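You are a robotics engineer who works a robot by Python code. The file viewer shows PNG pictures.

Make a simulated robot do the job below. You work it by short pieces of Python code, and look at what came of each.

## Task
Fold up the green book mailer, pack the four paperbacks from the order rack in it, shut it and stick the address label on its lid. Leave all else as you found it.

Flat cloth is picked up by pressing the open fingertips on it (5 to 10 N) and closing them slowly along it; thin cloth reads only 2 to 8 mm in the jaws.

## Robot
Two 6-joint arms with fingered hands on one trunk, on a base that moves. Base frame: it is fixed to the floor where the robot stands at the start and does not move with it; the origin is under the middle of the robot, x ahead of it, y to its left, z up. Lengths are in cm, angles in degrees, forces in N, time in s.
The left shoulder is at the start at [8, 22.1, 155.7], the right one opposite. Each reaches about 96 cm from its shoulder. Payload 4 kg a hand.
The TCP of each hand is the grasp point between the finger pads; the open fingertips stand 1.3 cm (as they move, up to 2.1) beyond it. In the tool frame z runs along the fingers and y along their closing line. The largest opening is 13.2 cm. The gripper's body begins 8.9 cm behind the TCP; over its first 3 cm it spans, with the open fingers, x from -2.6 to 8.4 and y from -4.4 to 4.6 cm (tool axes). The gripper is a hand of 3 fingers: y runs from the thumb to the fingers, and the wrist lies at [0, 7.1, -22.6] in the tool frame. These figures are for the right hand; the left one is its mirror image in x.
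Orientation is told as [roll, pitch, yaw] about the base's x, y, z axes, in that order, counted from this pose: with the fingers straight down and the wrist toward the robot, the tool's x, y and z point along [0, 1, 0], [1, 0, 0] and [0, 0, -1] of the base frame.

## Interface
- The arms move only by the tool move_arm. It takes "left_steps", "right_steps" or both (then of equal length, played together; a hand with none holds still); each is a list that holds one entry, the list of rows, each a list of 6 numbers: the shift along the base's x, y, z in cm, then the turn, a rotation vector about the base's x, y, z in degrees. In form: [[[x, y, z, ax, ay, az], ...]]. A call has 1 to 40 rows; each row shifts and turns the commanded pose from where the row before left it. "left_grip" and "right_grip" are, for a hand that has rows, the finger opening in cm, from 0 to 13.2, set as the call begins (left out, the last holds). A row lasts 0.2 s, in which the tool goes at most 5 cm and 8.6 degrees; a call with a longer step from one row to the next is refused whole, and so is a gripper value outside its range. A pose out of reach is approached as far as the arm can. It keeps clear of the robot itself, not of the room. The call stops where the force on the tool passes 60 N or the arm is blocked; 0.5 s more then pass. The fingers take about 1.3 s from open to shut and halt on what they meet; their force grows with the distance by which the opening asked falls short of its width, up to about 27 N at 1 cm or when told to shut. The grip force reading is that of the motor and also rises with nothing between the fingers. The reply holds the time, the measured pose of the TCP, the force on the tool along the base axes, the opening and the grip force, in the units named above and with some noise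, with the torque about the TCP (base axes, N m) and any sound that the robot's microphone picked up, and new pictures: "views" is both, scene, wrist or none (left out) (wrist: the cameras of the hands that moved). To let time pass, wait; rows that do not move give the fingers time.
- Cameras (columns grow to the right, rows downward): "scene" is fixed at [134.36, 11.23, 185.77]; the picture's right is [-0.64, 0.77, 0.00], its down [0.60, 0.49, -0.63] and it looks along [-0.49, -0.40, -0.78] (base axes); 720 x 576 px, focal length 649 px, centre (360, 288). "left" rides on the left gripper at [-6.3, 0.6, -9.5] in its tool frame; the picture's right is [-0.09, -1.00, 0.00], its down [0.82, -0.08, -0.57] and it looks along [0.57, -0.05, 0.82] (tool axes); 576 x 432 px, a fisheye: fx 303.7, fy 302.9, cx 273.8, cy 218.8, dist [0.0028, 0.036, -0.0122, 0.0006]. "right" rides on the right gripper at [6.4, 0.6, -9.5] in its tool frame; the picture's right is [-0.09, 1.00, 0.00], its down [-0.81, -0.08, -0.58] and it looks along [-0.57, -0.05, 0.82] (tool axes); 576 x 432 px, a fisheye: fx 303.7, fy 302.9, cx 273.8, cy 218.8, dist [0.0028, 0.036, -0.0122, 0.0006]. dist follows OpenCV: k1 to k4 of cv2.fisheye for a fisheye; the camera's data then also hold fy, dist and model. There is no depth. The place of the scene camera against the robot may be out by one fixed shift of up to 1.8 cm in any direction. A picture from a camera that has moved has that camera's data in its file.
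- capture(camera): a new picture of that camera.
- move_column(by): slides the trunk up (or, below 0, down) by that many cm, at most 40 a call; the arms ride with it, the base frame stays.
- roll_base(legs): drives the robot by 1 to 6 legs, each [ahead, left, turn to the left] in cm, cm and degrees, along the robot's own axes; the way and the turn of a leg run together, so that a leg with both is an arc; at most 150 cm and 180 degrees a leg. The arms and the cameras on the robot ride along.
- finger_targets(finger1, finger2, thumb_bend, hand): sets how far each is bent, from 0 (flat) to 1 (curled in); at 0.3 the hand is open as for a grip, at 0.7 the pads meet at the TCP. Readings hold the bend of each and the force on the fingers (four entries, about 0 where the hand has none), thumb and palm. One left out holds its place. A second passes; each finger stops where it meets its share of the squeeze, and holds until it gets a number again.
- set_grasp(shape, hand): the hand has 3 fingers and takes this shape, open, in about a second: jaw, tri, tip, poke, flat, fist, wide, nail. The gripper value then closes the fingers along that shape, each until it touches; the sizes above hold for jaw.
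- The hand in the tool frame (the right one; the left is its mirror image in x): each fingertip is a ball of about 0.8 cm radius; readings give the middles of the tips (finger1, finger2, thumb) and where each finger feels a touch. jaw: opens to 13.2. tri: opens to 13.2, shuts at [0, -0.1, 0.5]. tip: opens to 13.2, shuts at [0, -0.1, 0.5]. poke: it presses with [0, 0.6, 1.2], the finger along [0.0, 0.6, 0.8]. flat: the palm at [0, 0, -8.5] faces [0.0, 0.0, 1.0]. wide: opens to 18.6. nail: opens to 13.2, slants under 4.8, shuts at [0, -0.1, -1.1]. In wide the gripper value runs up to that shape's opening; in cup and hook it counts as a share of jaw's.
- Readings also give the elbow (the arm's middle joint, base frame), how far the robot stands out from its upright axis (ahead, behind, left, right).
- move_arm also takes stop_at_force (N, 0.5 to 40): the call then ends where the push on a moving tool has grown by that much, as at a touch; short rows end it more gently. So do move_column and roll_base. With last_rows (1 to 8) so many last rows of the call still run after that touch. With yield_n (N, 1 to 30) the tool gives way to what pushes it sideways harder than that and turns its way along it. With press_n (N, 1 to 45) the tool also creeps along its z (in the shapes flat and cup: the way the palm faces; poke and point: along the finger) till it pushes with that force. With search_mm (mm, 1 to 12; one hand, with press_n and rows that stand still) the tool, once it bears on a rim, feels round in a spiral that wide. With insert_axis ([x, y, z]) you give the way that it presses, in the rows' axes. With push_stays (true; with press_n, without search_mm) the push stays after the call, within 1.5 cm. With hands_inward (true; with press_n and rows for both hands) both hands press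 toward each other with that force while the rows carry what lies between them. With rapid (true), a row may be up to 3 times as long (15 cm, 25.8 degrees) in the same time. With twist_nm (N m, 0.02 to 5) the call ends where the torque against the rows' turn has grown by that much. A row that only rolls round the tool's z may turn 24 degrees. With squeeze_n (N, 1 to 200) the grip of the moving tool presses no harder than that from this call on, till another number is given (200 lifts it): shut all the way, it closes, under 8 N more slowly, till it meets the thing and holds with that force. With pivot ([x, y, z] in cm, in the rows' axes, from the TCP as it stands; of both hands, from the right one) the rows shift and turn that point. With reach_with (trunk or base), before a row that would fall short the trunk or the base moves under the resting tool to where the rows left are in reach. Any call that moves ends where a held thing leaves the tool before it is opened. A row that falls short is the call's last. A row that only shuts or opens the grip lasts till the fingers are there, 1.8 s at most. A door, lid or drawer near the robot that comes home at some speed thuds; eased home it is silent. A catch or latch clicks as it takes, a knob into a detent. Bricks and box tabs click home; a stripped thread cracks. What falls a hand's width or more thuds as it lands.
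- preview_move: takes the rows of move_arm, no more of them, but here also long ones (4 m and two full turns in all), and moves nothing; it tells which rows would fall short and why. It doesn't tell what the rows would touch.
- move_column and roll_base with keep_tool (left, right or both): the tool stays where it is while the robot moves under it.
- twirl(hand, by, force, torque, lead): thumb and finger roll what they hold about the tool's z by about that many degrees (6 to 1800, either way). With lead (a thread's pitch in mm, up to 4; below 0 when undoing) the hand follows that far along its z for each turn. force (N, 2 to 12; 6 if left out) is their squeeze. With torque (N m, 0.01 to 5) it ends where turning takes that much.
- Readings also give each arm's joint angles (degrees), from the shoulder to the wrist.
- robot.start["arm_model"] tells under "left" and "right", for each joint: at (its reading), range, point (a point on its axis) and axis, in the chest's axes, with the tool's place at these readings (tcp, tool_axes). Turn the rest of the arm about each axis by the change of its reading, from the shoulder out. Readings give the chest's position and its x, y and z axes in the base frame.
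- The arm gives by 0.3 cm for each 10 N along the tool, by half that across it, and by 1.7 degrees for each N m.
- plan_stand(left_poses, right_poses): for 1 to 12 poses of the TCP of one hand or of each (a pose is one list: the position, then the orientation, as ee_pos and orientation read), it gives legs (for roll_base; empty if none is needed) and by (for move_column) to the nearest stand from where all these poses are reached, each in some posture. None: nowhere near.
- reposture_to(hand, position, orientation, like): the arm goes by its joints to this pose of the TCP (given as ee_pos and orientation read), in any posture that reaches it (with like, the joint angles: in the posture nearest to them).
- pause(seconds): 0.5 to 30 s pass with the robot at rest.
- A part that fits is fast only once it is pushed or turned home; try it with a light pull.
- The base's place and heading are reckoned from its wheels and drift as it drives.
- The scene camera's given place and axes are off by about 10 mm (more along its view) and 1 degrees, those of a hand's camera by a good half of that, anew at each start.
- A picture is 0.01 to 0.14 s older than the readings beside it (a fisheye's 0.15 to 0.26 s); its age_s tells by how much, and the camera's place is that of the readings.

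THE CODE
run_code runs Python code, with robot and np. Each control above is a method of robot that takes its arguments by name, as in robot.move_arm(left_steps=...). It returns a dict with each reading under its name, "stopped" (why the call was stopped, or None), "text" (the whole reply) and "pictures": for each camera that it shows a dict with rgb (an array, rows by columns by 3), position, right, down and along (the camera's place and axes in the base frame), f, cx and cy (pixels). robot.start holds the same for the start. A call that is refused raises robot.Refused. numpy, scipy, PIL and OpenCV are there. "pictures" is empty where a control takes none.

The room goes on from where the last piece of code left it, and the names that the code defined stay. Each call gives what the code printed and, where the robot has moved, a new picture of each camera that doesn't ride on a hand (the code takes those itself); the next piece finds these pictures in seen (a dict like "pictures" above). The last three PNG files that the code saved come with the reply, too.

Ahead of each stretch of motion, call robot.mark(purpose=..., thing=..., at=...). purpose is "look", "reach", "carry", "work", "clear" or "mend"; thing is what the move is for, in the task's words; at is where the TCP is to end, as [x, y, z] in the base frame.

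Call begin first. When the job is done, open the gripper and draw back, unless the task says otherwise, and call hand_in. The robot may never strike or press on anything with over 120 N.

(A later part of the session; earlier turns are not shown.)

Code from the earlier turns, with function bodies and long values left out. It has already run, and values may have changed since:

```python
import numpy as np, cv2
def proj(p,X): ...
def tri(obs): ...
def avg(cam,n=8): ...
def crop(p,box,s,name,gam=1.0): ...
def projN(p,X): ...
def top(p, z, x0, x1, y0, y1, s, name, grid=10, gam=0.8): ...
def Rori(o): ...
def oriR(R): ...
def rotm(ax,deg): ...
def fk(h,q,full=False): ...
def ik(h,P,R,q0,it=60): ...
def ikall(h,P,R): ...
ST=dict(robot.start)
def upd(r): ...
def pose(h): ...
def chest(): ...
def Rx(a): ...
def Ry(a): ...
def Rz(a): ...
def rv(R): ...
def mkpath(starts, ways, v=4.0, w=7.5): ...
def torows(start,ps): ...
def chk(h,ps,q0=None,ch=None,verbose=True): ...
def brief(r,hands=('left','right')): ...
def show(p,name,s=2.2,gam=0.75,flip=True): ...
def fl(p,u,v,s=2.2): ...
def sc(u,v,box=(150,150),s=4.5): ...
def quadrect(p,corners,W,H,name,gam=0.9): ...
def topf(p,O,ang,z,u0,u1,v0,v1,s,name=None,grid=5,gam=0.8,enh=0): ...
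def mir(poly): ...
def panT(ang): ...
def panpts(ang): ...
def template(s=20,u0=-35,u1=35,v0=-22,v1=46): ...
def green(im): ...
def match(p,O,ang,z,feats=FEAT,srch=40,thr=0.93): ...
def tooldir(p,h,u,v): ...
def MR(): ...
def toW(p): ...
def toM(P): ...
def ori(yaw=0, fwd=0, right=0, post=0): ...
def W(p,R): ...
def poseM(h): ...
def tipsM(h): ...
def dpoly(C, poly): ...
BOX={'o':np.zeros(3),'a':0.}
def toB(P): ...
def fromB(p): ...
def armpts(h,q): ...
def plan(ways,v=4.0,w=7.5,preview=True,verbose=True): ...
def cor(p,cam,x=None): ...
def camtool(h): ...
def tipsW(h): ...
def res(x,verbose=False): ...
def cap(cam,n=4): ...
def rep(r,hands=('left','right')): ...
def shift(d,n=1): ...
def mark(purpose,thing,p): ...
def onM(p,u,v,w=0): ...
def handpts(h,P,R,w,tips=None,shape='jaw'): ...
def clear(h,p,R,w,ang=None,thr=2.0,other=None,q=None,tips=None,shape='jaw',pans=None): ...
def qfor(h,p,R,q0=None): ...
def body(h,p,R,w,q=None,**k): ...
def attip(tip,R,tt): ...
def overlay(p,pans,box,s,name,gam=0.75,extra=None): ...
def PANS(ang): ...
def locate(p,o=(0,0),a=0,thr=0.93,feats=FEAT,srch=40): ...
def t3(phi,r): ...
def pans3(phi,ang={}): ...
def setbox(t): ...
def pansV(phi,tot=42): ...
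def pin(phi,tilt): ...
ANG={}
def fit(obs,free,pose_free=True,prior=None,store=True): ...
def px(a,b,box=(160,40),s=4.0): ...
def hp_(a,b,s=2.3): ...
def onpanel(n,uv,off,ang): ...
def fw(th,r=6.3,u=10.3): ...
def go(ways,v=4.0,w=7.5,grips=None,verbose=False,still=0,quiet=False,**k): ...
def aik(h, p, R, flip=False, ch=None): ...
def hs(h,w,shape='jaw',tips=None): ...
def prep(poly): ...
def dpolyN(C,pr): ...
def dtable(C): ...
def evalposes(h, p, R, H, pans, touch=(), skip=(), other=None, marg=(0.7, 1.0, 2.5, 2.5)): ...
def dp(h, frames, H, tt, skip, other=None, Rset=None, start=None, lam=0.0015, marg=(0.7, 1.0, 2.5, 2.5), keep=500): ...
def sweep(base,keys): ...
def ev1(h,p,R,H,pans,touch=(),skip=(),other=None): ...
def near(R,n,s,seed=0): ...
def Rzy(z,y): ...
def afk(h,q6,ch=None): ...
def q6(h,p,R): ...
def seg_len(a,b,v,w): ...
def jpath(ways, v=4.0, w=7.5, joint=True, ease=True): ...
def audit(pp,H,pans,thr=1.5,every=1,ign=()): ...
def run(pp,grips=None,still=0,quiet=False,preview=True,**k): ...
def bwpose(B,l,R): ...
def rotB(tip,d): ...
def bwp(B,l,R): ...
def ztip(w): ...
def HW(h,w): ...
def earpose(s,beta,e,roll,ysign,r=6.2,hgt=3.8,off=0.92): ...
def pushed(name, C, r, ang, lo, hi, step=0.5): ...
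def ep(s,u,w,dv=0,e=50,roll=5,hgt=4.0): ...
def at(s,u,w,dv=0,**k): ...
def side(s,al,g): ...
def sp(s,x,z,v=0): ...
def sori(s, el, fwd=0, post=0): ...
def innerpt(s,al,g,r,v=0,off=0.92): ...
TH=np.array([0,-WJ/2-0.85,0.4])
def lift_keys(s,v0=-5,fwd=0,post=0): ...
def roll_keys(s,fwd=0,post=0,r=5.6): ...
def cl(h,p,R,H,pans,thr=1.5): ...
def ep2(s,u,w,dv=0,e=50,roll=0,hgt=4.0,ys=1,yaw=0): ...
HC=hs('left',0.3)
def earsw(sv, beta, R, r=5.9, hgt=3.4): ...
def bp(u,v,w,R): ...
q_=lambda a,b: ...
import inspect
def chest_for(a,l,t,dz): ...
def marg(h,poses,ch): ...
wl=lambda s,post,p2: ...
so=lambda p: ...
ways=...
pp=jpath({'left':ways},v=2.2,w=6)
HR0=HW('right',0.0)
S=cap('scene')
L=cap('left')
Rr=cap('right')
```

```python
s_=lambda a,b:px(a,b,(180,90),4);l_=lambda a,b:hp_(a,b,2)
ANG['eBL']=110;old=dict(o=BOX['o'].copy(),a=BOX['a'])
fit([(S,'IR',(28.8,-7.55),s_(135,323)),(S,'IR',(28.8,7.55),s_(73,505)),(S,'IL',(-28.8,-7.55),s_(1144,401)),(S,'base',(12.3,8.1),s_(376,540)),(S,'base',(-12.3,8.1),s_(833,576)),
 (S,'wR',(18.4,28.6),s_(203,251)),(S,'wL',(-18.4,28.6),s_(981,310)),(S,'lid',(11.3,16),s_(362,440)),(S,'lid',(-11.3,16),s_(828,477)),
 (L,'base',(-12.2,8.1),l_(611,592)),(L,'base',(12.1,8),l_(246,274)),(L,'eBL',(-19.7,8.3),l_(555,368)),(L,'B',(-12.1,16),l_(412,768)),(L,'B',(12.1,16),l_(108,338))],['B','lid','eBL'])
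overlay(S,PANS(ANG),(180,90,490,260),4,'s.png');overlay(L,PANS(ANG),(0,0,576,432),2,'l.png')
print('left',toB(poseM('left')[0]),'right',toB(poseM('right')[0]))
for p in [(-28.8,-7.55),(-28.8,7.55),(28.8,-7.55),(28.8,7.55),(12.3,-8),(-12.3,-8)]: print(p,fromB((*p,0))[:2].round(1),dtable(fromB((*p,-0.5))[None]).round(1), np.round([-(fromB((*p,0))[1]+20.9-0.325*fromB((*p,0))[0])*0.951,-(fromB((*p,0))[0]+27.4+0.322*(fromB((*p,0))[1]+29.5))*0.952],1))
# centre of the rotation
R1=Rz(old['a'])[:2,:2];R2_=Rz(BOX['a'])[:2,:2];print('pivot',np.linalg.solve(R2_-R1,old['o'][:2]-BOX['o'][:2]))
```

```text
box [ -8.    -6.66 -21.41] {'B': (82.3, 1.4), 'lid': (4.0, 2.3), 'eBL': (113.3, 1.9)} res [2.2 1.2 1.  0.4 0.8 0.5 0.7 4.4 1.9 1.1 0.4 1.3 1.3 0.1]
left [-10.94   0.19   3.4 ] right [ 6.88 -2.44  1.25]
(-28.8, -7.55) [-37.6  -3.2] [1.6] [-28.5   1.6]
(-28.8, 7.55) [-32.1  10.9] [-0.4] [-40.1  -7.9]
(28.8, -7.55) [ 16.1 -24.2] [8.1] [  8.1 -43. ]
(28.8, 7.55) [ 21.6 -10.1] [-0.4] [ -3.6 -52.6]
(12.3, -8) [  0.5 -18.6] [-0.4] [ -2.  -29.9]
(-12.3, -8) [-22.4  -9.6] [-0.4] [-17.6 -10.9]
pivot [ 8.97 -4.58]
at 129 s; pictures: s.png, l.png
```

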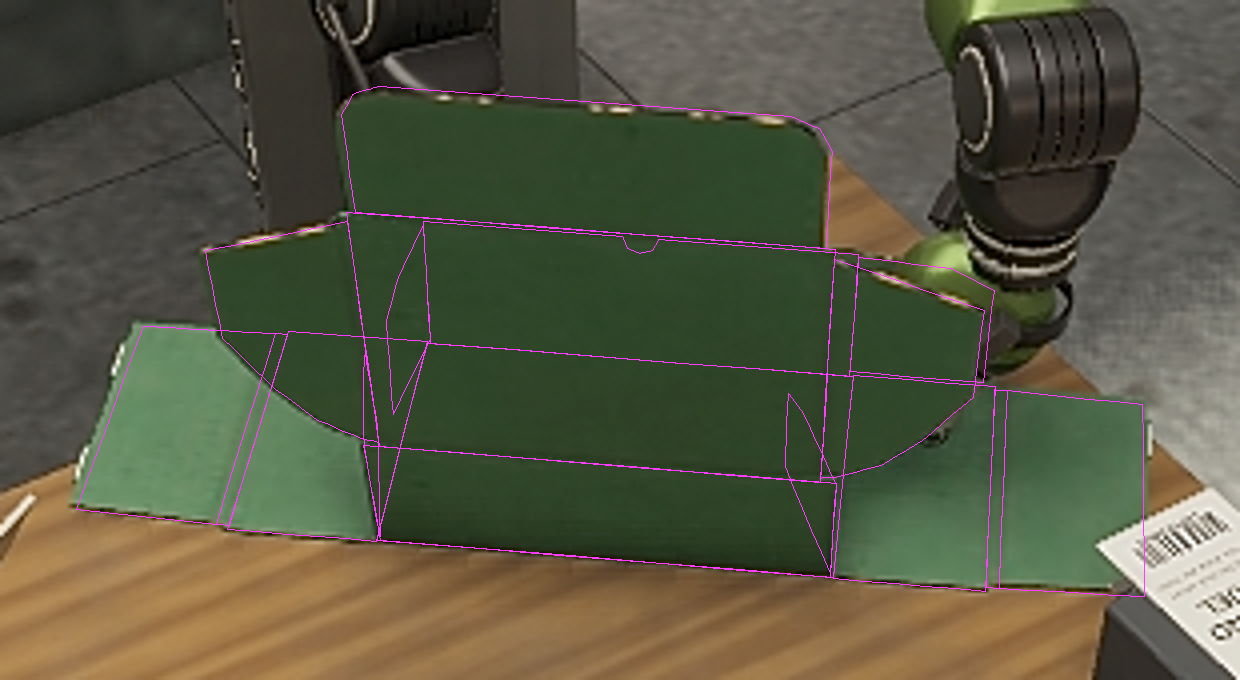

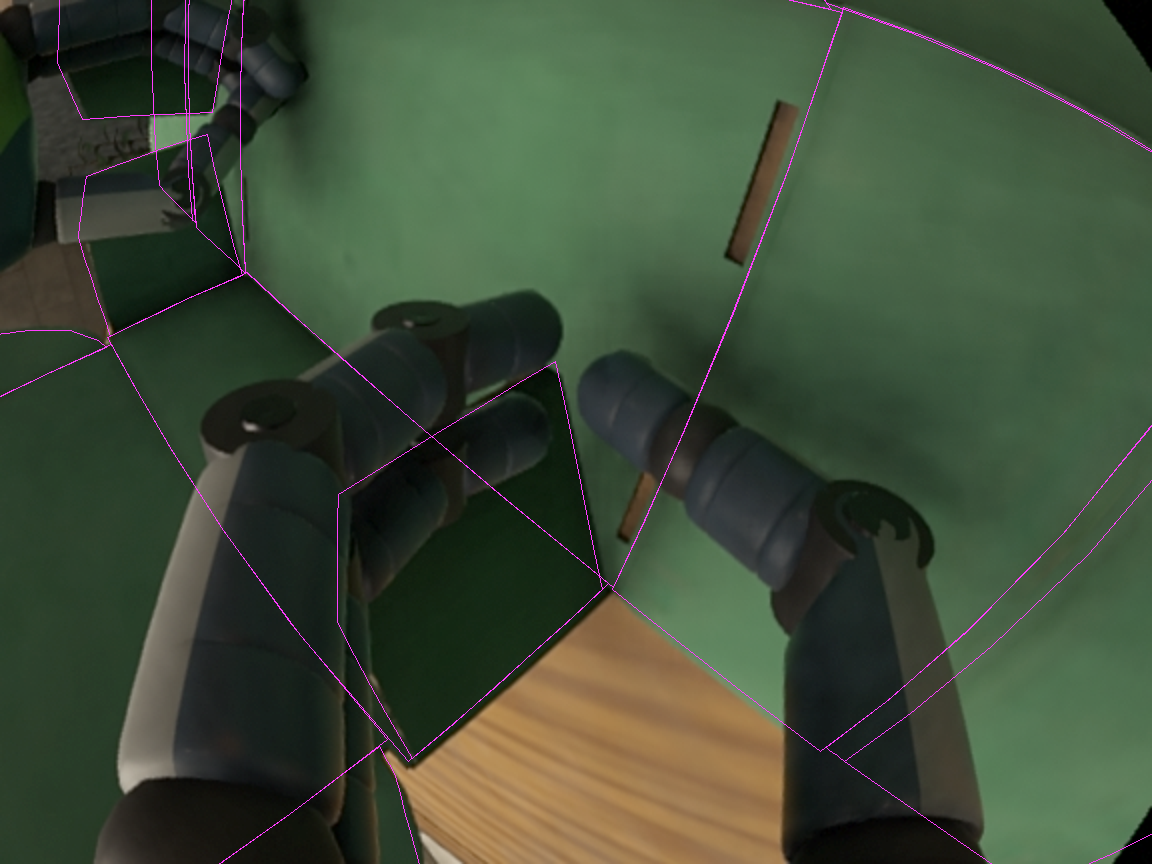

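```python
Rnow=poseM('left')[1]
for uv in [(-9.4,1.9),(-9.8,2.2),(-9.2,1.5)]:
    p,R=bp(*uv,3.4,Rnow);q,ok,d,(C,r)=cl('left',p,R,HC,PANS({**ANG,'eBL':170}),thr=1.5);print(uv,d,pushed('eBL',C,r,ANG,0,160))
p,R=poseM('left');print('now',pushed('eBL',p+HC[0]@R.T,HC[1],ANG,0,160))
A2={**ANG,'eBL':88}
for el,post,fw in [(70,0,0),(70,-15,0),(75,0,-10),(70,-20,-10),(65,-25,-10)]:
    R=sori(-1,el,fw,post)
    for v in (-5.4,-5.8,-6.2):
        p=fromB((-9.3,v,1.9));q,ok,d,(C,r)=cl('left',p,R,HC,PANS(A2),thr=1.5)
        dF=dpolyN(C,prep(PANS(A2)['F']))-r-0.1;i=dF.argmin()
        print(el,post,fw,v,q,ok,d,'contact',toB(C[i]).round(1))
```

```text
(-9.4, 1.9) {} 132.5
(-9.8, 2.2) {} 131.5
(-9.2, 1.5) {} 131.5
now 113.5
70 0 0 -5.4 [-13.   8.  85. -20. -89. -99.] True {'base': 0.3, 'F': 0.7, 'SL': 1.4, 'table': 0.5} contact [-8.2 -6.6  1.8]
70 0 0 -5.8 [-13.   7.  85. -20. -89. -99.] True {'base': 0.3, 'F': 0.3, 'SL': 1.4, 'table': 0.5} contact [-8.2 -7.   1.8]
70 0 0 -6.2 [-13.   6.  86. -20. -90. -99.] True {'base': 0.3, 'F': -0.1, 'eFL': 1.1, 'SL': 1.4, 'table': 0.5} contact [-8.2 -7.4  1.8]
70 -15 0 -5.4 [ -13.    8.   84.  -18.  -84. -113.] True {'base': 0.3, 'F': 0.4, 'SL': 1.4, 'table': 0.5} contact [-7.9 -7.   3.8]
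70 -15 0 -5.8 [ -13.    7.   85.  -18.  -84. -113.] True {'base': 0.3, 'F': 0.0, 'SL': 1.4, 'table': 0.5} contact [-7.9 -7.4  3.8]
70 -15 0 -6.2 [ -13.    7.   86.  -18.  -85. -113.] True {'base': 0.3, 'F': -0.4, 'SL': 1.4, 'table': 0.5} contact [-7.9 -7.8  3.8]
75 0 -10 -5.4 [ -16.   14.   76.  -26.  -95. -101.] True {'base': 0.4, 'F': 0.6, 'table': 0.6} contact [-8.3 -6.7  1.9]
75 0 -10 -5.8 [ -16.   13.   77.  -26.  -96. -101.] True {'base': 0.4, 'F': 0.3, 'table': 0.6} contact [-8.3 -7.1  1.9]
75 0 -10 -6.2 [ -16.   12.   78.  -26.  -96. -101.] True {'base': 0.4, 'F': -0.1, 'eFL': 1.4, 'table': 0.6} contact [-8.3 -7.5  1.9]
70 -20 -10 -5.4 [ -16.   14.   76.  -22.  -88. -120.] True {'base': 0.3, 'F': 0.4, 'table': 0.5} contact [-8.8 -6.9  2. ]
70 -20 -10 -5.8 [ -15.   13.   77.  -22.  -88. -121.] True {'base': 0.3, 'F': 0.0, 'table': 0.5} contact [-8.8 -7.3  2. ]
70 -20 -10 -6.2 [ -15.   12.   78.  -22.  -88. -121.] True {'base': 0.3, 'F': -0.4, 'table': 0.5} contact [-8.8 -7.7  2. ]
65 -25 -10 -5.4 [ -14.   15.   73.  -17.  -87. -127.] True {'base': 0.2, 'F': 0.4, 'SL': 1.4, 'table': 0.5} contact [-8.9 -7.   2. ]
65 -25 -10 -5.8 [ -14.   15.   74.  -17.  -87. -127.] True {'base': 0.2, 'F': -0.0, 'SL': 1.4, 'table': 0.5} contact [-8.9 -7.4  2. ]
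65 -25 -10 -6.2 [ -14.   14.   75.  -17.  -88. -128.] True {'base': 0.2, 'F': -0.4, 'SL': 1.4, 'table': 0.5} contact [-8.9 -7.8  2. ]
at 129 s; pictures: none, as the robot has not moved
```

```python
w1=[bp(-9.7,2.0,3.4,Rnow)]
mark('work','green book mailer, back-left corner tab',w1[-1][0])
r=run(jpath({'left':w1},v=1.3,w=6),quiet=True,still=1);print(ST['left_contact_force'],toB(poseM('left')[0]))
pv=fromB((8,-3.5,0));Rp=sori(-1,72,0,4);pa=fromB((-9.3,-6.0,2.1))
def rotp(p,R,a): return (pv+Rz(a)@(p-pv),Rz(a*0.6)@R)
ways=[bp(-10.3,-2.2,2.9,sori(-1,62,0,5)),(pa,Rp),rotp(pa,Rp,5.5),rotp(pa,Rp,11.5)]
pp=jpath({'left':ways},v=[2.5,2.0,0.9,0.9],w=6)
audit(pp,{'left':HC,'right':HR0},PANS(A2),thr=0.8)
mark('mend','green book mailer, turn it back',ways[-1][0])
r=run(pp,still=1)
S=cap('scene');L=cap('left')
crop(S,(180,90,490,260),4,'s.png',0.75);show(L,'l.png',2,flip=False)
```

```text
[-0.3, 0.2, -0.4] [-9.66  2.01  3.2 ]
left 10 rows ok True qmin [ -15.    1.   67.  -22.  -95. -100.] qmax [ -5.  20.  93.  -1. -87. -88.]
  0  L{'eBL': -0.8}
  1  L{'eBL': 0.4}
  4  L{'table': 0.8, 'base': 0.5, 'F': 0.6}
  5  L{'table': 0.7, 'base': 0.5, 'F': -0.4, 'eFL': 0.3}
  6  L{'table': 0.7, 'base': 0.5, 'F': -0.9, 'eFL': -0.6}
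  7  L{'table': 0.7, 'base': 0.6, 'F': -1.0, 'eFL': -1.1}
  8  L{'table': 0.7, 'F': -0.3, 'eFL': -0.2}
  9  L{'table': 0.7, 'F': -0.7, 'eFL': 0.3}
t 132.8 stopped: None
  left M [-19.57 -12.1    2.48] F [1.06 5.13 0.3 ] w 0.29 gf 0.0 ff [6.2, 0.1, 0.0, 0.0, 0.0, 0.0] tips [[-18.69, -13.42, 2.29], [-18.36, -11.12, 2.21], [-20.47, -11.88, 1.75]]
  right M [ -2.76 -11.71   1.14] F [-3.73 -6.01 19.9 ] w 0.01 gf 27.7 ff [23.4, 0.0, 0.1, 0.0, 0.0, 0.0] tips [[-1.54, -11.39, 0.96], [-3.92, -11.97, 1.03], [-2.68, -11.88, 1.2]]
  > left_touch: [[-1.61, 0.84, 1.4], -, -]
  > right_touch: [[1.15, -0.12, 0.37], -, -]
at 133 s; pictures: scene, s.png, l.png
```

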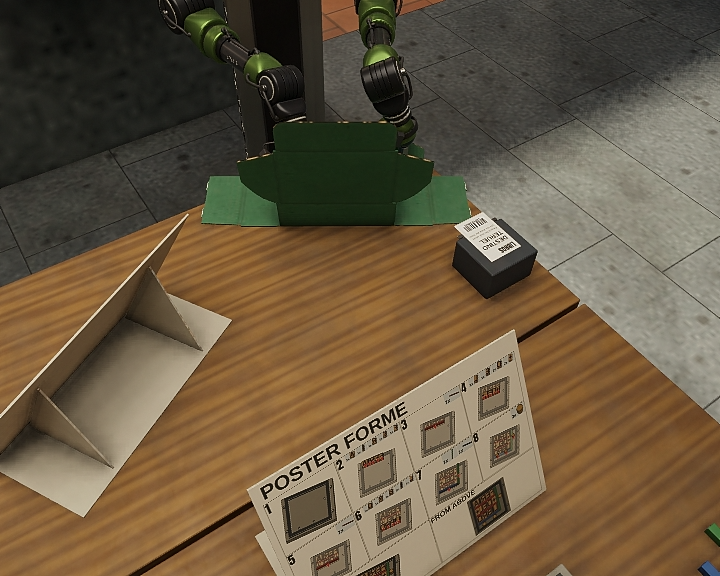

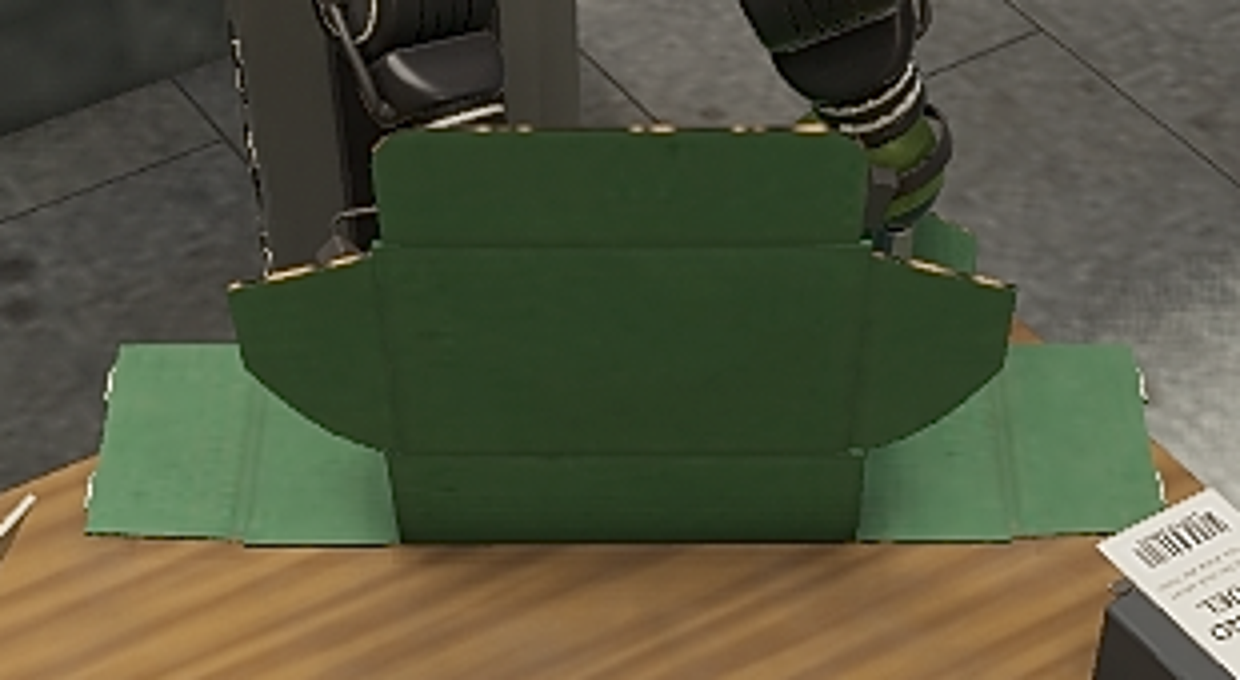

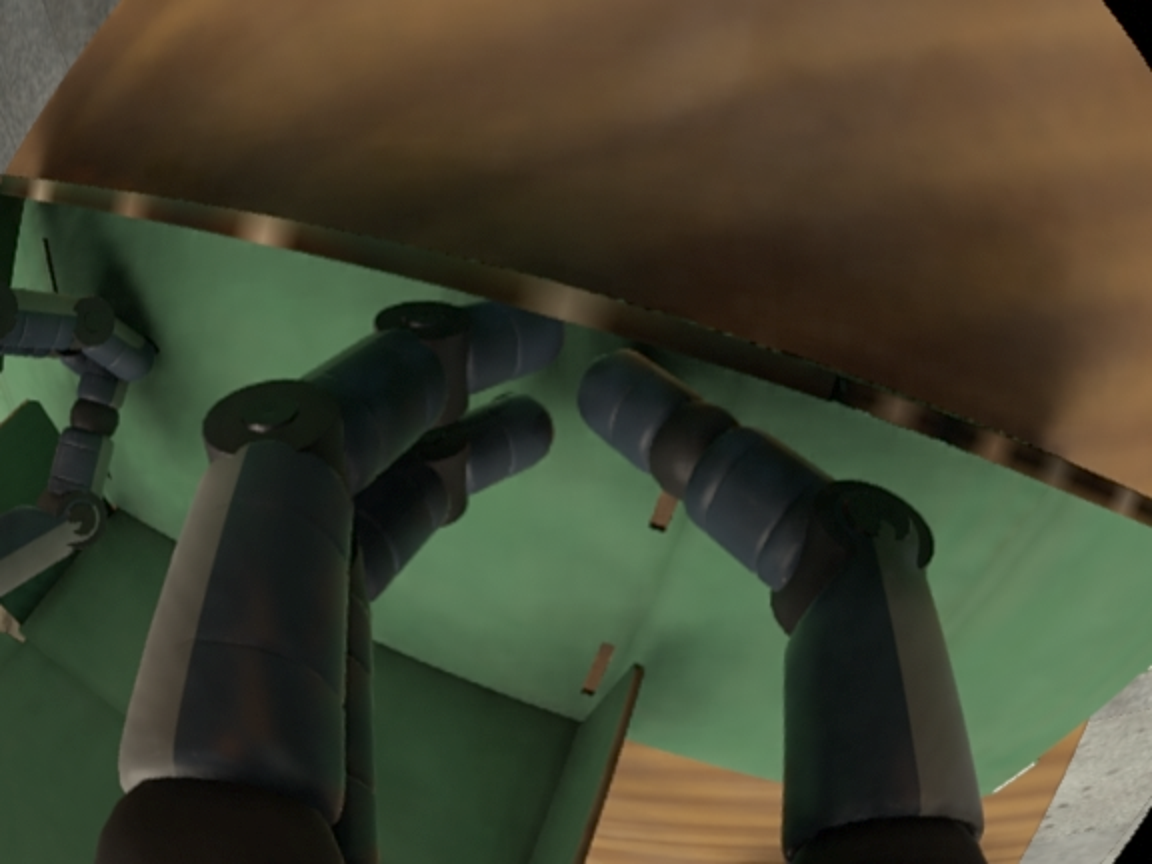

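```python
Rr=cap('right')
BOX['o'][:2]=(-8.9,-7.6);BOX['a']=-14;ANG['eBL']=85
fit([(S,'IR',(28.8,-7.55),s_(122,345)),(S,'IR',(28.8,7.55),s_(86,532)),(S,'IL',(-28.8,-7.55),s_(1131,345)),(S,'base',(12.3,8.1),s_(400,543)),(S,'base',(-12.3,8.1),s_(858,541)),
 (S,'wR',(18.4,28.6),s_(229,289)),(S,'wL',(-18.4,28.6),s_(1015,288)),(S,'B',(12.1,16),s_(388,452)),(S,'B',(-12.1,16),s_(865,452)),(S,'eFL',(-17.2,-15.6),s_(935,211)),
 (L,'base',(-12.1,8),l_(581,720)),(L,'base',(12.1,8),l_(116,508)),(L,'eBL',(-19.7,8.3),l_(640,667)),(L,'B',(12.1,16),l_(22,636)),(L,'F',(-12.1,-16.05),l_(835,388))],['B','lid','eBL','F'])
overlay(S,PANS(ANG),(180,90,490,260),4,'s.png');overlay(L,PANS(ANG),(0,0,576,432),2,'l.png');overlay(Rr,PANS(ANG),(0,0,576,432),2,'r.png')
print('left',toB(poseM('left')[0]),'right',toB(poseM('right')[0]))
def edges():
    for p in [(-28.8,-7.55),(-28.8,7.55),(28.8,-7.55),(28.8,7.55),(12.3,-8),(-12.3,-8)]:
        m=fromB((*p,0));print(p,m[:2].round(1),np.round([-(m[1]+20.9-0.325*m[0])*0.951,-(m[0]+27.4+0.322*(m[1]+29.5))*0.952],1))
edges()
```

```text
box [ -8.81  -7.94 -14.75] {'B': (77.2, 1.1), 'lid': (4.7, 1.8), 'eBL': (84.6, 1.1), 'F': (67.7, 1.3)} res [1.7 1.9 0.7 0.3 0.2 0.7 0.5 1.3 1.2 0.6 0.4 0.9 0.1 1.4 1.3]
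left [-9.34 -6.76  2.45] right [ 6.82 -2.11  1.11]
(-28.8, -7.55) [-38.6  -7.9] [-24.3   4. ]
(-28.8, 7.55) [-34.7   6.7] [-37.   -4.1]
(28.8, -7.55) [ 17.1 -22.6] [  6.9 -44.5]
(28.8, 7.55) [21. -8.] [ -5.8 -52.6]
(12.3, -8) [  1.  -18.8] [ -1.7 -30.4]
(-12.3, -8) [-22.7 -12.5] [-15.   -9.6]
at 133 s; pictures: s.png, l.png, r.png
```

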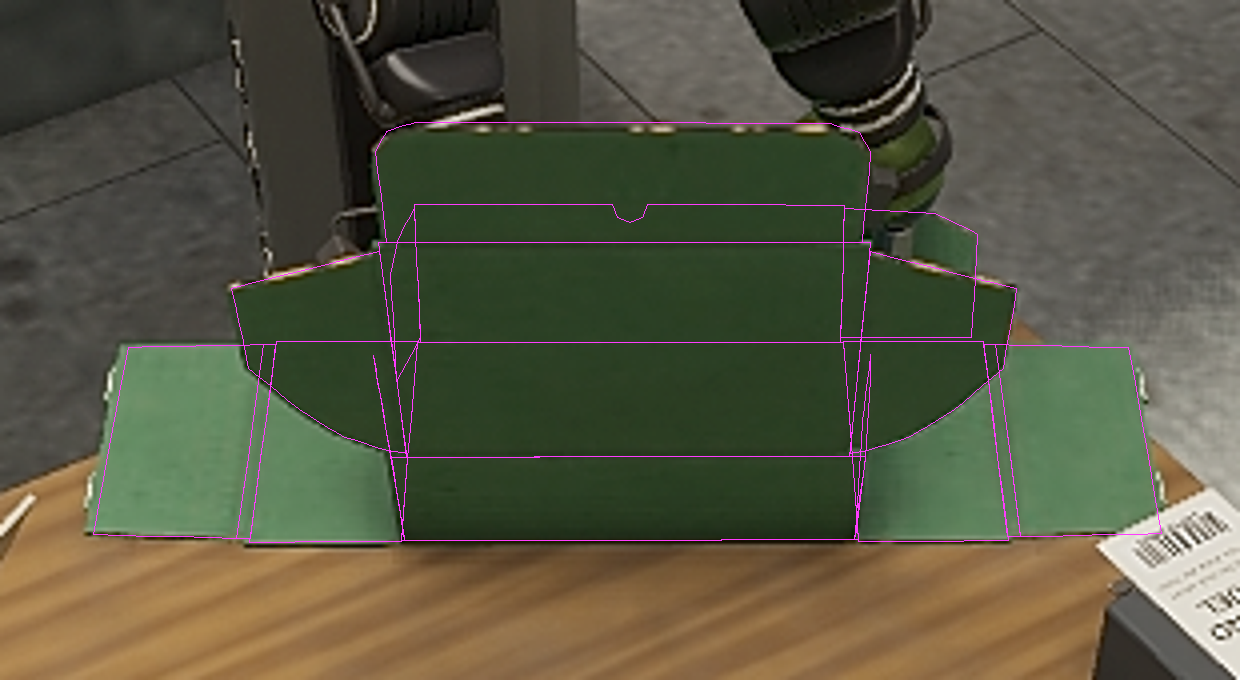

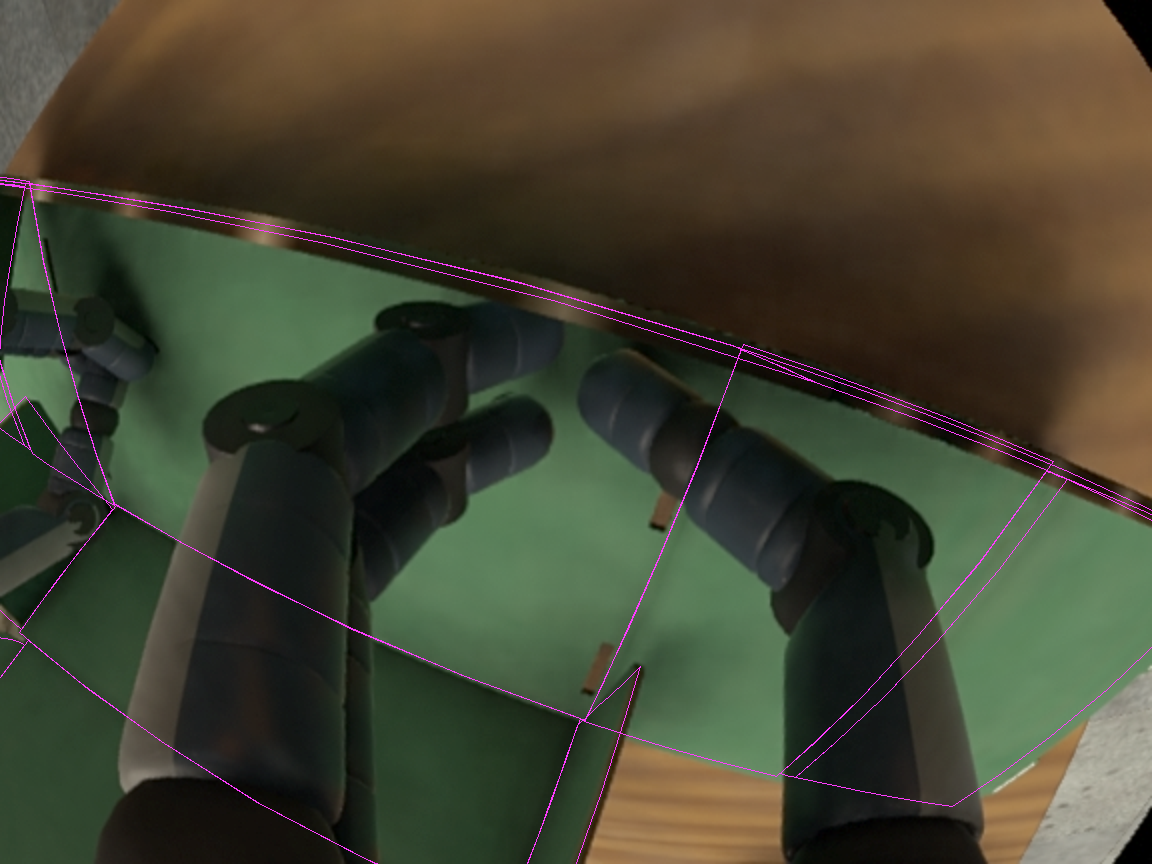

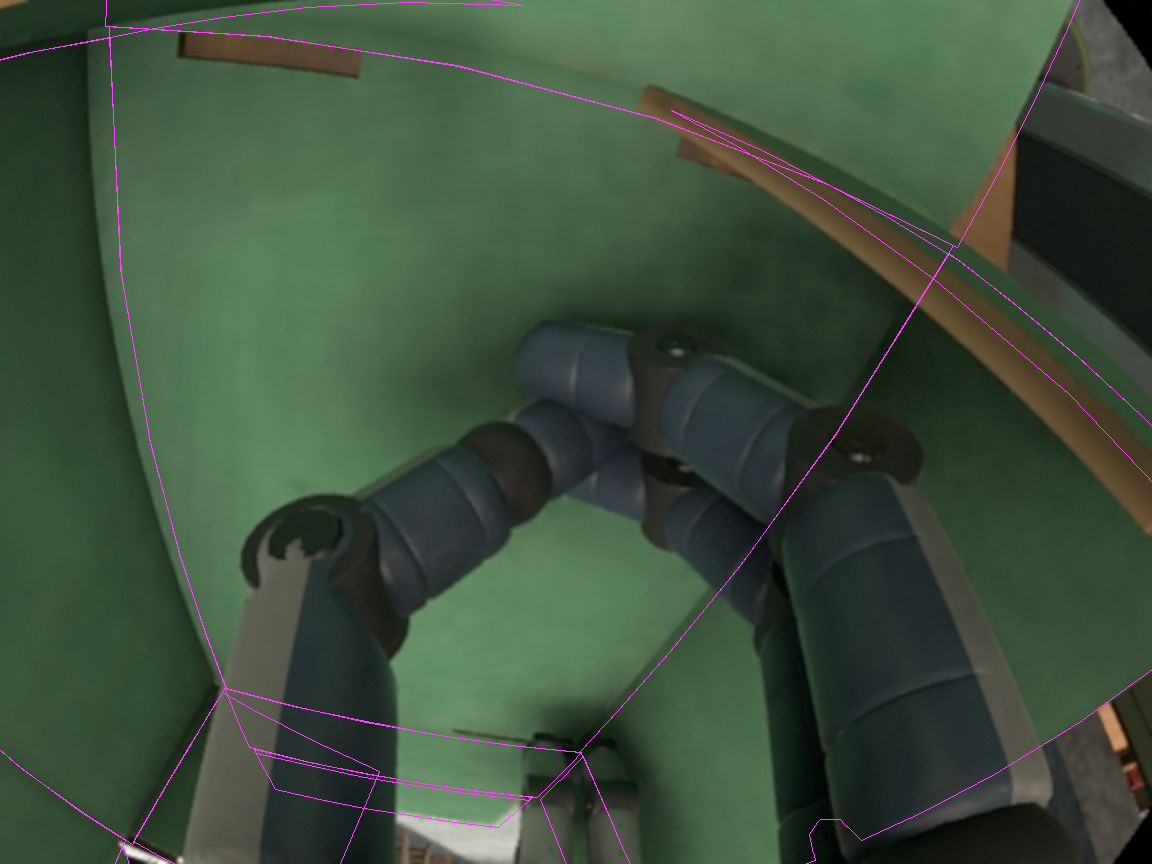

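```python
A2={**ANG,'F':79}
ways=[bp(-11,-5.0,4.5,sori(-1,68,0,2)),bp(-14.5,-6.0,10.2,sori(-1,62,0,4)),bp(-17.2,-10.2,11.4,sori(-1,56,0,5)),bp(-18.2,-13.2,8.0,sori(-1,52,0,5)),bp(-18.4,-12.6,3.6,sori(-1,50,0,5))]
pp=jpath({'left':ways},v=3.0,w=6)
audit(pp,{'left':HC,'right':HR0},PANS(A2),thr=1.2)
mark('reach','green book mailer, front-left corner tab',ways[-1][0])
r=run(pp)
S=cap('scene');L=cap('left');Rr=cap('right')
overlay(S,PANS(A2),(180,90,490,260),4,'s.png');overlay(L,PANS(A2),(0,0,576,432),2,'l.png');overlay(Rr,PANS(A2),(0,0,576,432),2,'r.png')
```

```text
left 10 rows ok True qmin [ -12.   -3.   93.  -21. -106. -114.] qmax [ 15.   5. 107.  -0. -94. -91.]
  0  L{'F': 0.8}
  8  L{'eFL': 1.2}
  9  L{'eFL': 0.9}
t 136.1 stopped: None
  left M [-29.72 -15.58   3.48] F [-0.21 -0.39 -1.1 ] w 0.29 gf 0.2 ff [0.1, 0.0, 0.0, 0.0, 0.0, 0.0] tips [[-28.74, -16.99, 3.63], [-28.5, -14.59, 3.6], [-30.29, -15.44, 2.45]]
  right M [ -2.77 -11.7    1.13] F [-0.73 -6.12 20.3 ] w 0.01 gf 27.1 ff [0.0, 0.0, 0.0, 0.0, 0.1, 0.1] tips [[-1.55, -11.37, 0.96], [-3.93, -11.96, 1.01], [-2.7, -11.86, 1.19]]
at 136 s; pictures: scene, s.png, l.png, r.png
```

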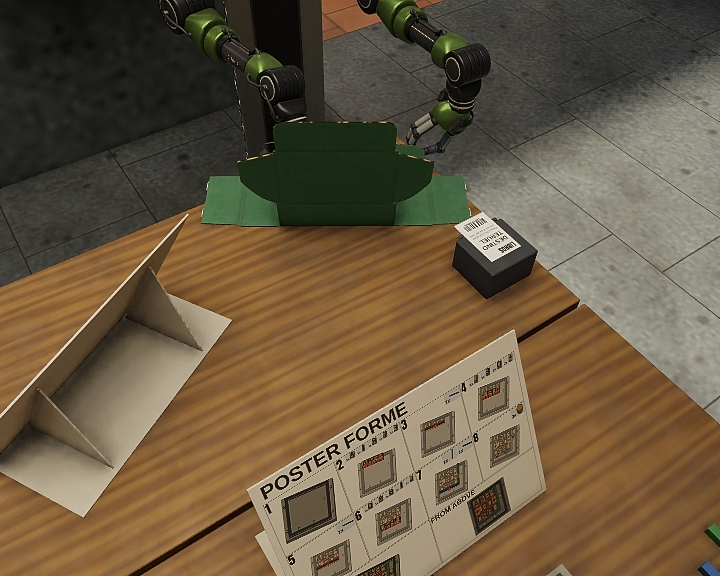

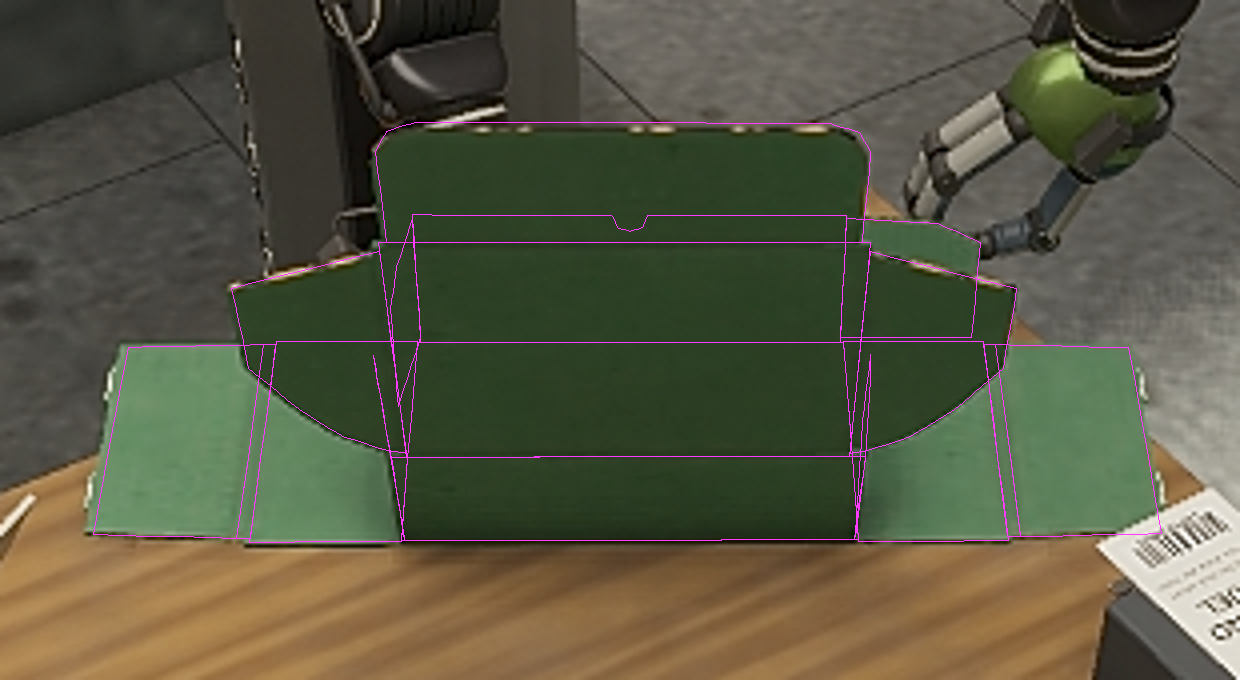

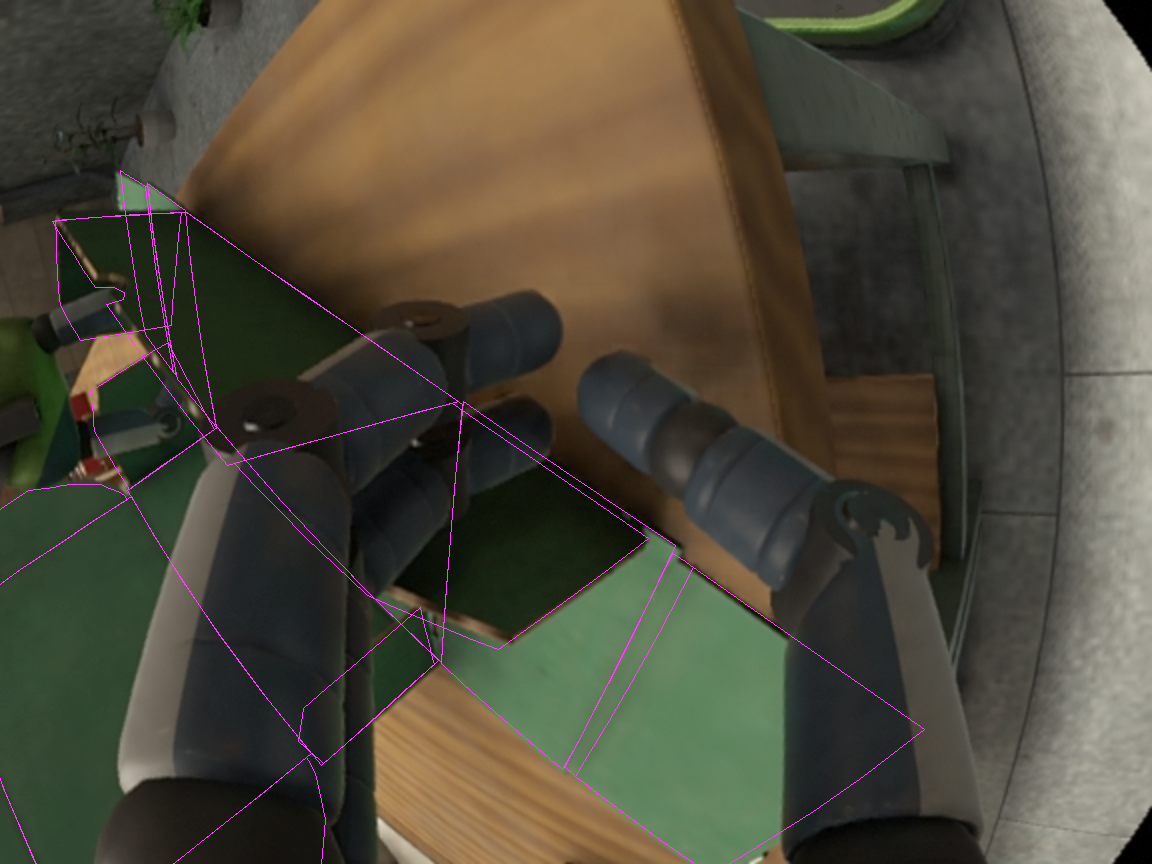

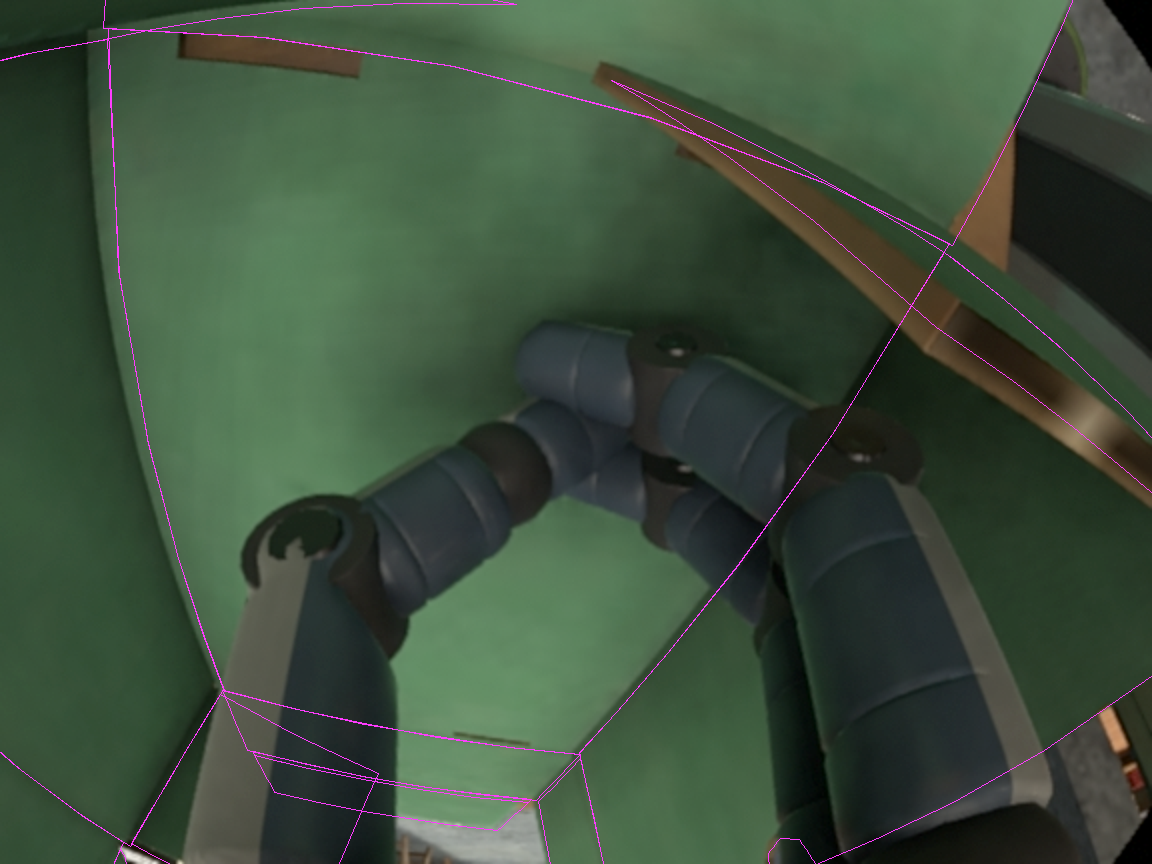

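```python
ANG['F']=78.5
s2=lambda p:sori(-1,50,0,p)
wF=[bp(-18.6,-9.0,3.4,s2(5)),bp(-17.6,-6.1,3.4,s2(5)),bp(-15.2,-4.0,3.4,s2(4)),bp(-12.8,-3.4,3.4,s2(2)),bp(-10.6,-3.4,3.4,s2(0))]
for p,R in wF:
    q,ok,d,(C,r)=cl('left',p,R,HC,PANS(ANG),thr=1.5);print(toB(p).round(1),q,ok,d,pushed('eFL',C,r,ANG,0,160))
A3={**ANG,'eFL':86}
H8=hs('left',8.0)
def lift_keys2(s,v0,post0,post1,r0=15.1):
    K=[];n='R' if s==1 else 'L'
    for al,r,el,v,f in ((-3,r0,20,v0,0),(10,r0-0.6,20,v0,0.1),(30,13.4,20,v0*0.8,0.4),(55,12,16,v0*0.5,0.7),(75,11,9,v0*0.3,0.9),(89,10.2,1,-1,1),(91,5.2,0,-1,1)):
        tip=onpanel('S'+n,(s*(12.3+r),v),-0.95,{'S'+n:al})
        K.append((attip(tip,sori(s,el,0,post0+(post1-post0)*f),TH),side(s,al,al)))
    return K
for (p,R),a in lift_keys2(-1,-6,22,12)+roll_keys(-1,0,10):
    q,ok,d,(C,r)=cl('left',p,R,H8,PANS({**A3,**a}),thr=1.5);print(toB(p).round(1),q,ok,d)
```

```text
[-18.6  -9.    3.4] [  12.    4.   89.   -0.  -93. -112.] True {'eFL': -0.4} 24.5
[-17.6  -6.1   3.4] [   9.    7.   85.   -0.  -92. -109.] True {'eFL': 0.6} 52.0
[-15.2  -4.    3.4] [   5.    9.   82.   -0.  -91. -106.] True {} 79.5
[-12.8  -3.4   3.4] [   2.    9.   82.   -0.  -91. -105.] True {} 108.0
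[-10.6  -3.4   3.4] [  -1.    9.   82.   -0.  -91. -104.] True {} 132.5
[-26.1  -5.5   3. ] [  31.   20.   54.   27.  -87. -118.] True {'IL': -0.3, 'table': 1.2}
[-25.5  -5.5   6.3] [  30.   17.   64.   27.  -94. -115.] True {'IL': -0.2}
[-23.2  -4.4  10.6] [  27.   16.   73.   28. -100. -111.] True {'IL': 0.1}
[-19.   -2.8  14.1] [  22.   15.   77.   32. -104. -107.] True {'IL': 0.1}
[-15.7  -1.7  15.2] [  20.   16.   74.   39. -104. -106.] True {'IL': 0.1}
[-13.7  -1.1  15. ] [  19.   17.   67.   46. -102. -109.] True {'SL': 1.4, 'PL': 0.8, 'IL': 0.1}
[-13.6  -1.1  10.1] [  19.   20.   53.   46.  -94. -116.] True {'eFL': -0.3, 'SL': 0.1, 'IL': -0.1}
[-12.6  -1.3   9.8] [  15.   15.   69.   34.  -96. -109.] True {'eFL': -0.2, 'SL': 0.2, 'IL': -0.2}
[-11.4  -1.5   9.4] [   9.   12.   81.   21.  -97. -102.] True {'eFL': -0.2, 'SL': 0.1, 'IL': -0.1}
[-10.5  -1.6   8.4] [  4.  10.  87.  10. -98. -97.] True {'eFL': -0.2, 'SL': 0.1, 'IL': -0.1}
[-10.   -1.7   6.6] [ -1.   9.  87.   3. -96. -94.] True {'eFL': -0.2, 'SL': 0.1, 'IL': 0.0}
[-10.   -1.7   4.8] [ -1.   9.  84.   2. -93. -94.] True {'base': 0.7, 'eFL': -0.1, 'SL': 0.1, 'IL': -0.0, 'table': 0.6}
at 136 s; pictures: none, as the robot has not moved
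```

```python
wF[-1]=bp(-10.8,-3.4,3.4,s2(0))
pp=jpath({'left':wF},v=2.0,w=6)
mark('work','green book mailer, front-left corner tab',wF[-1][0])
r=run(pp,still=1);L1_=cap('left',1)
KLf=lift_keys2(-1,-6,22,12);Rh=KLf[0][0][1]
w2=[bp(-15,-3.2,4.2,s2(4)),bp(-20,-3.6,7,sori(-1,42,0,10))]
pp=jpath({'left':w2},v=3.5,w=7)
w3=[attip(fromB((-30.5,-7,2.6)),sori(-1,25,0,20),TH),attip(fromB((-31.6,-7.4,-0.8)),Rh,TH),attip(fromB((-30.2,-6.9,-2.0)),Rh,TH),attip(fromB((-27.5,-6,-1.9)),Rh,TH)]
mark('reach','green book mailer, left side wall',w3[-1][0])
r=run(pp,quiet=True);L2_=cap('left',1)
pp=jpath({'left':w3},v=[3.2,2.0,1.5,1.5],w=7)
audit(pp,{'left':H8,'right':HR0},PANS(A3),thr=1.0)
r=run(pp,{'left':8.0})
S=cap('scene');L=cap('left');Rr=cap('right')
overlay(S,PANS(A3),(180,90,520,260),3.6,'s.png');overlay(L,PANS(A3),(0,0,576,432),2,'l.png');overlay(L1_,PANS({**A3,'eFL':130}),(0,0,576,432),2,'l1.png')
```

```text
t 138.5 stopped: None
  left M [-20.09  -8.4    3.43] F [-1.27  0.94  0.1 ] w 0.39 gf 0.1 ff [1.2, 0.1, 0.0, 0.0, 0.0, 0.0] tips [[-19.46, -9.83, 3.65], [-18.77, -7.46, 3.58], [-20.65, -8.22, 2.4]]
  right M [ -2.76 -11.67   1.13] F [-0.59 -6.5  19.3 ] w 0.01 gf 26.3 ff [0.1, 0.1, 0.0, 0.0, 0.0, 0.0] tips [[-1.55, -11.34, 0.96], [-3.93, -11.93, 1.01], [-2.69, -11.83, 1.2]]
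  > left_touch: [[-1.76, 2.97, -0.57], -, -]
left 10 rows ok True qmin [  18.   13.   49.   10.  -97. -122.] qmax [  36.   23.   81.   27.  -87. -110.]
  8  L{'IL': 0.9}
  9  L{'IL': 0.6}
t 142.1 stopped: None
  left M [-35.57  -6.71   2.64] F [ 0.04  0.64 -0.4 ] w 8.06 gf 0.1 ff [0.1, 0.0, 0.1, 0.2, 0.1, 0.0] tips [[-33.26, -7.7, 6.87], [-33.66, -5.26, 7.03], [-36.84, -6.92, -2.11]]
  right M [ -2.77 -11.67   1.13] F [ 0.08 -3.6  19.5 ] w 0.01 gf 26.8 ff [0.0, 0.0, 0.0, 0.0, 0.1, 0.0] tips [[-1.55, -11.35, 0.96], [-3.94, -11.93, 1.01], [-2.7, -11.84, 1.2]]
at 142 s; pictures: scene, s.png, l.png, l1.png
```

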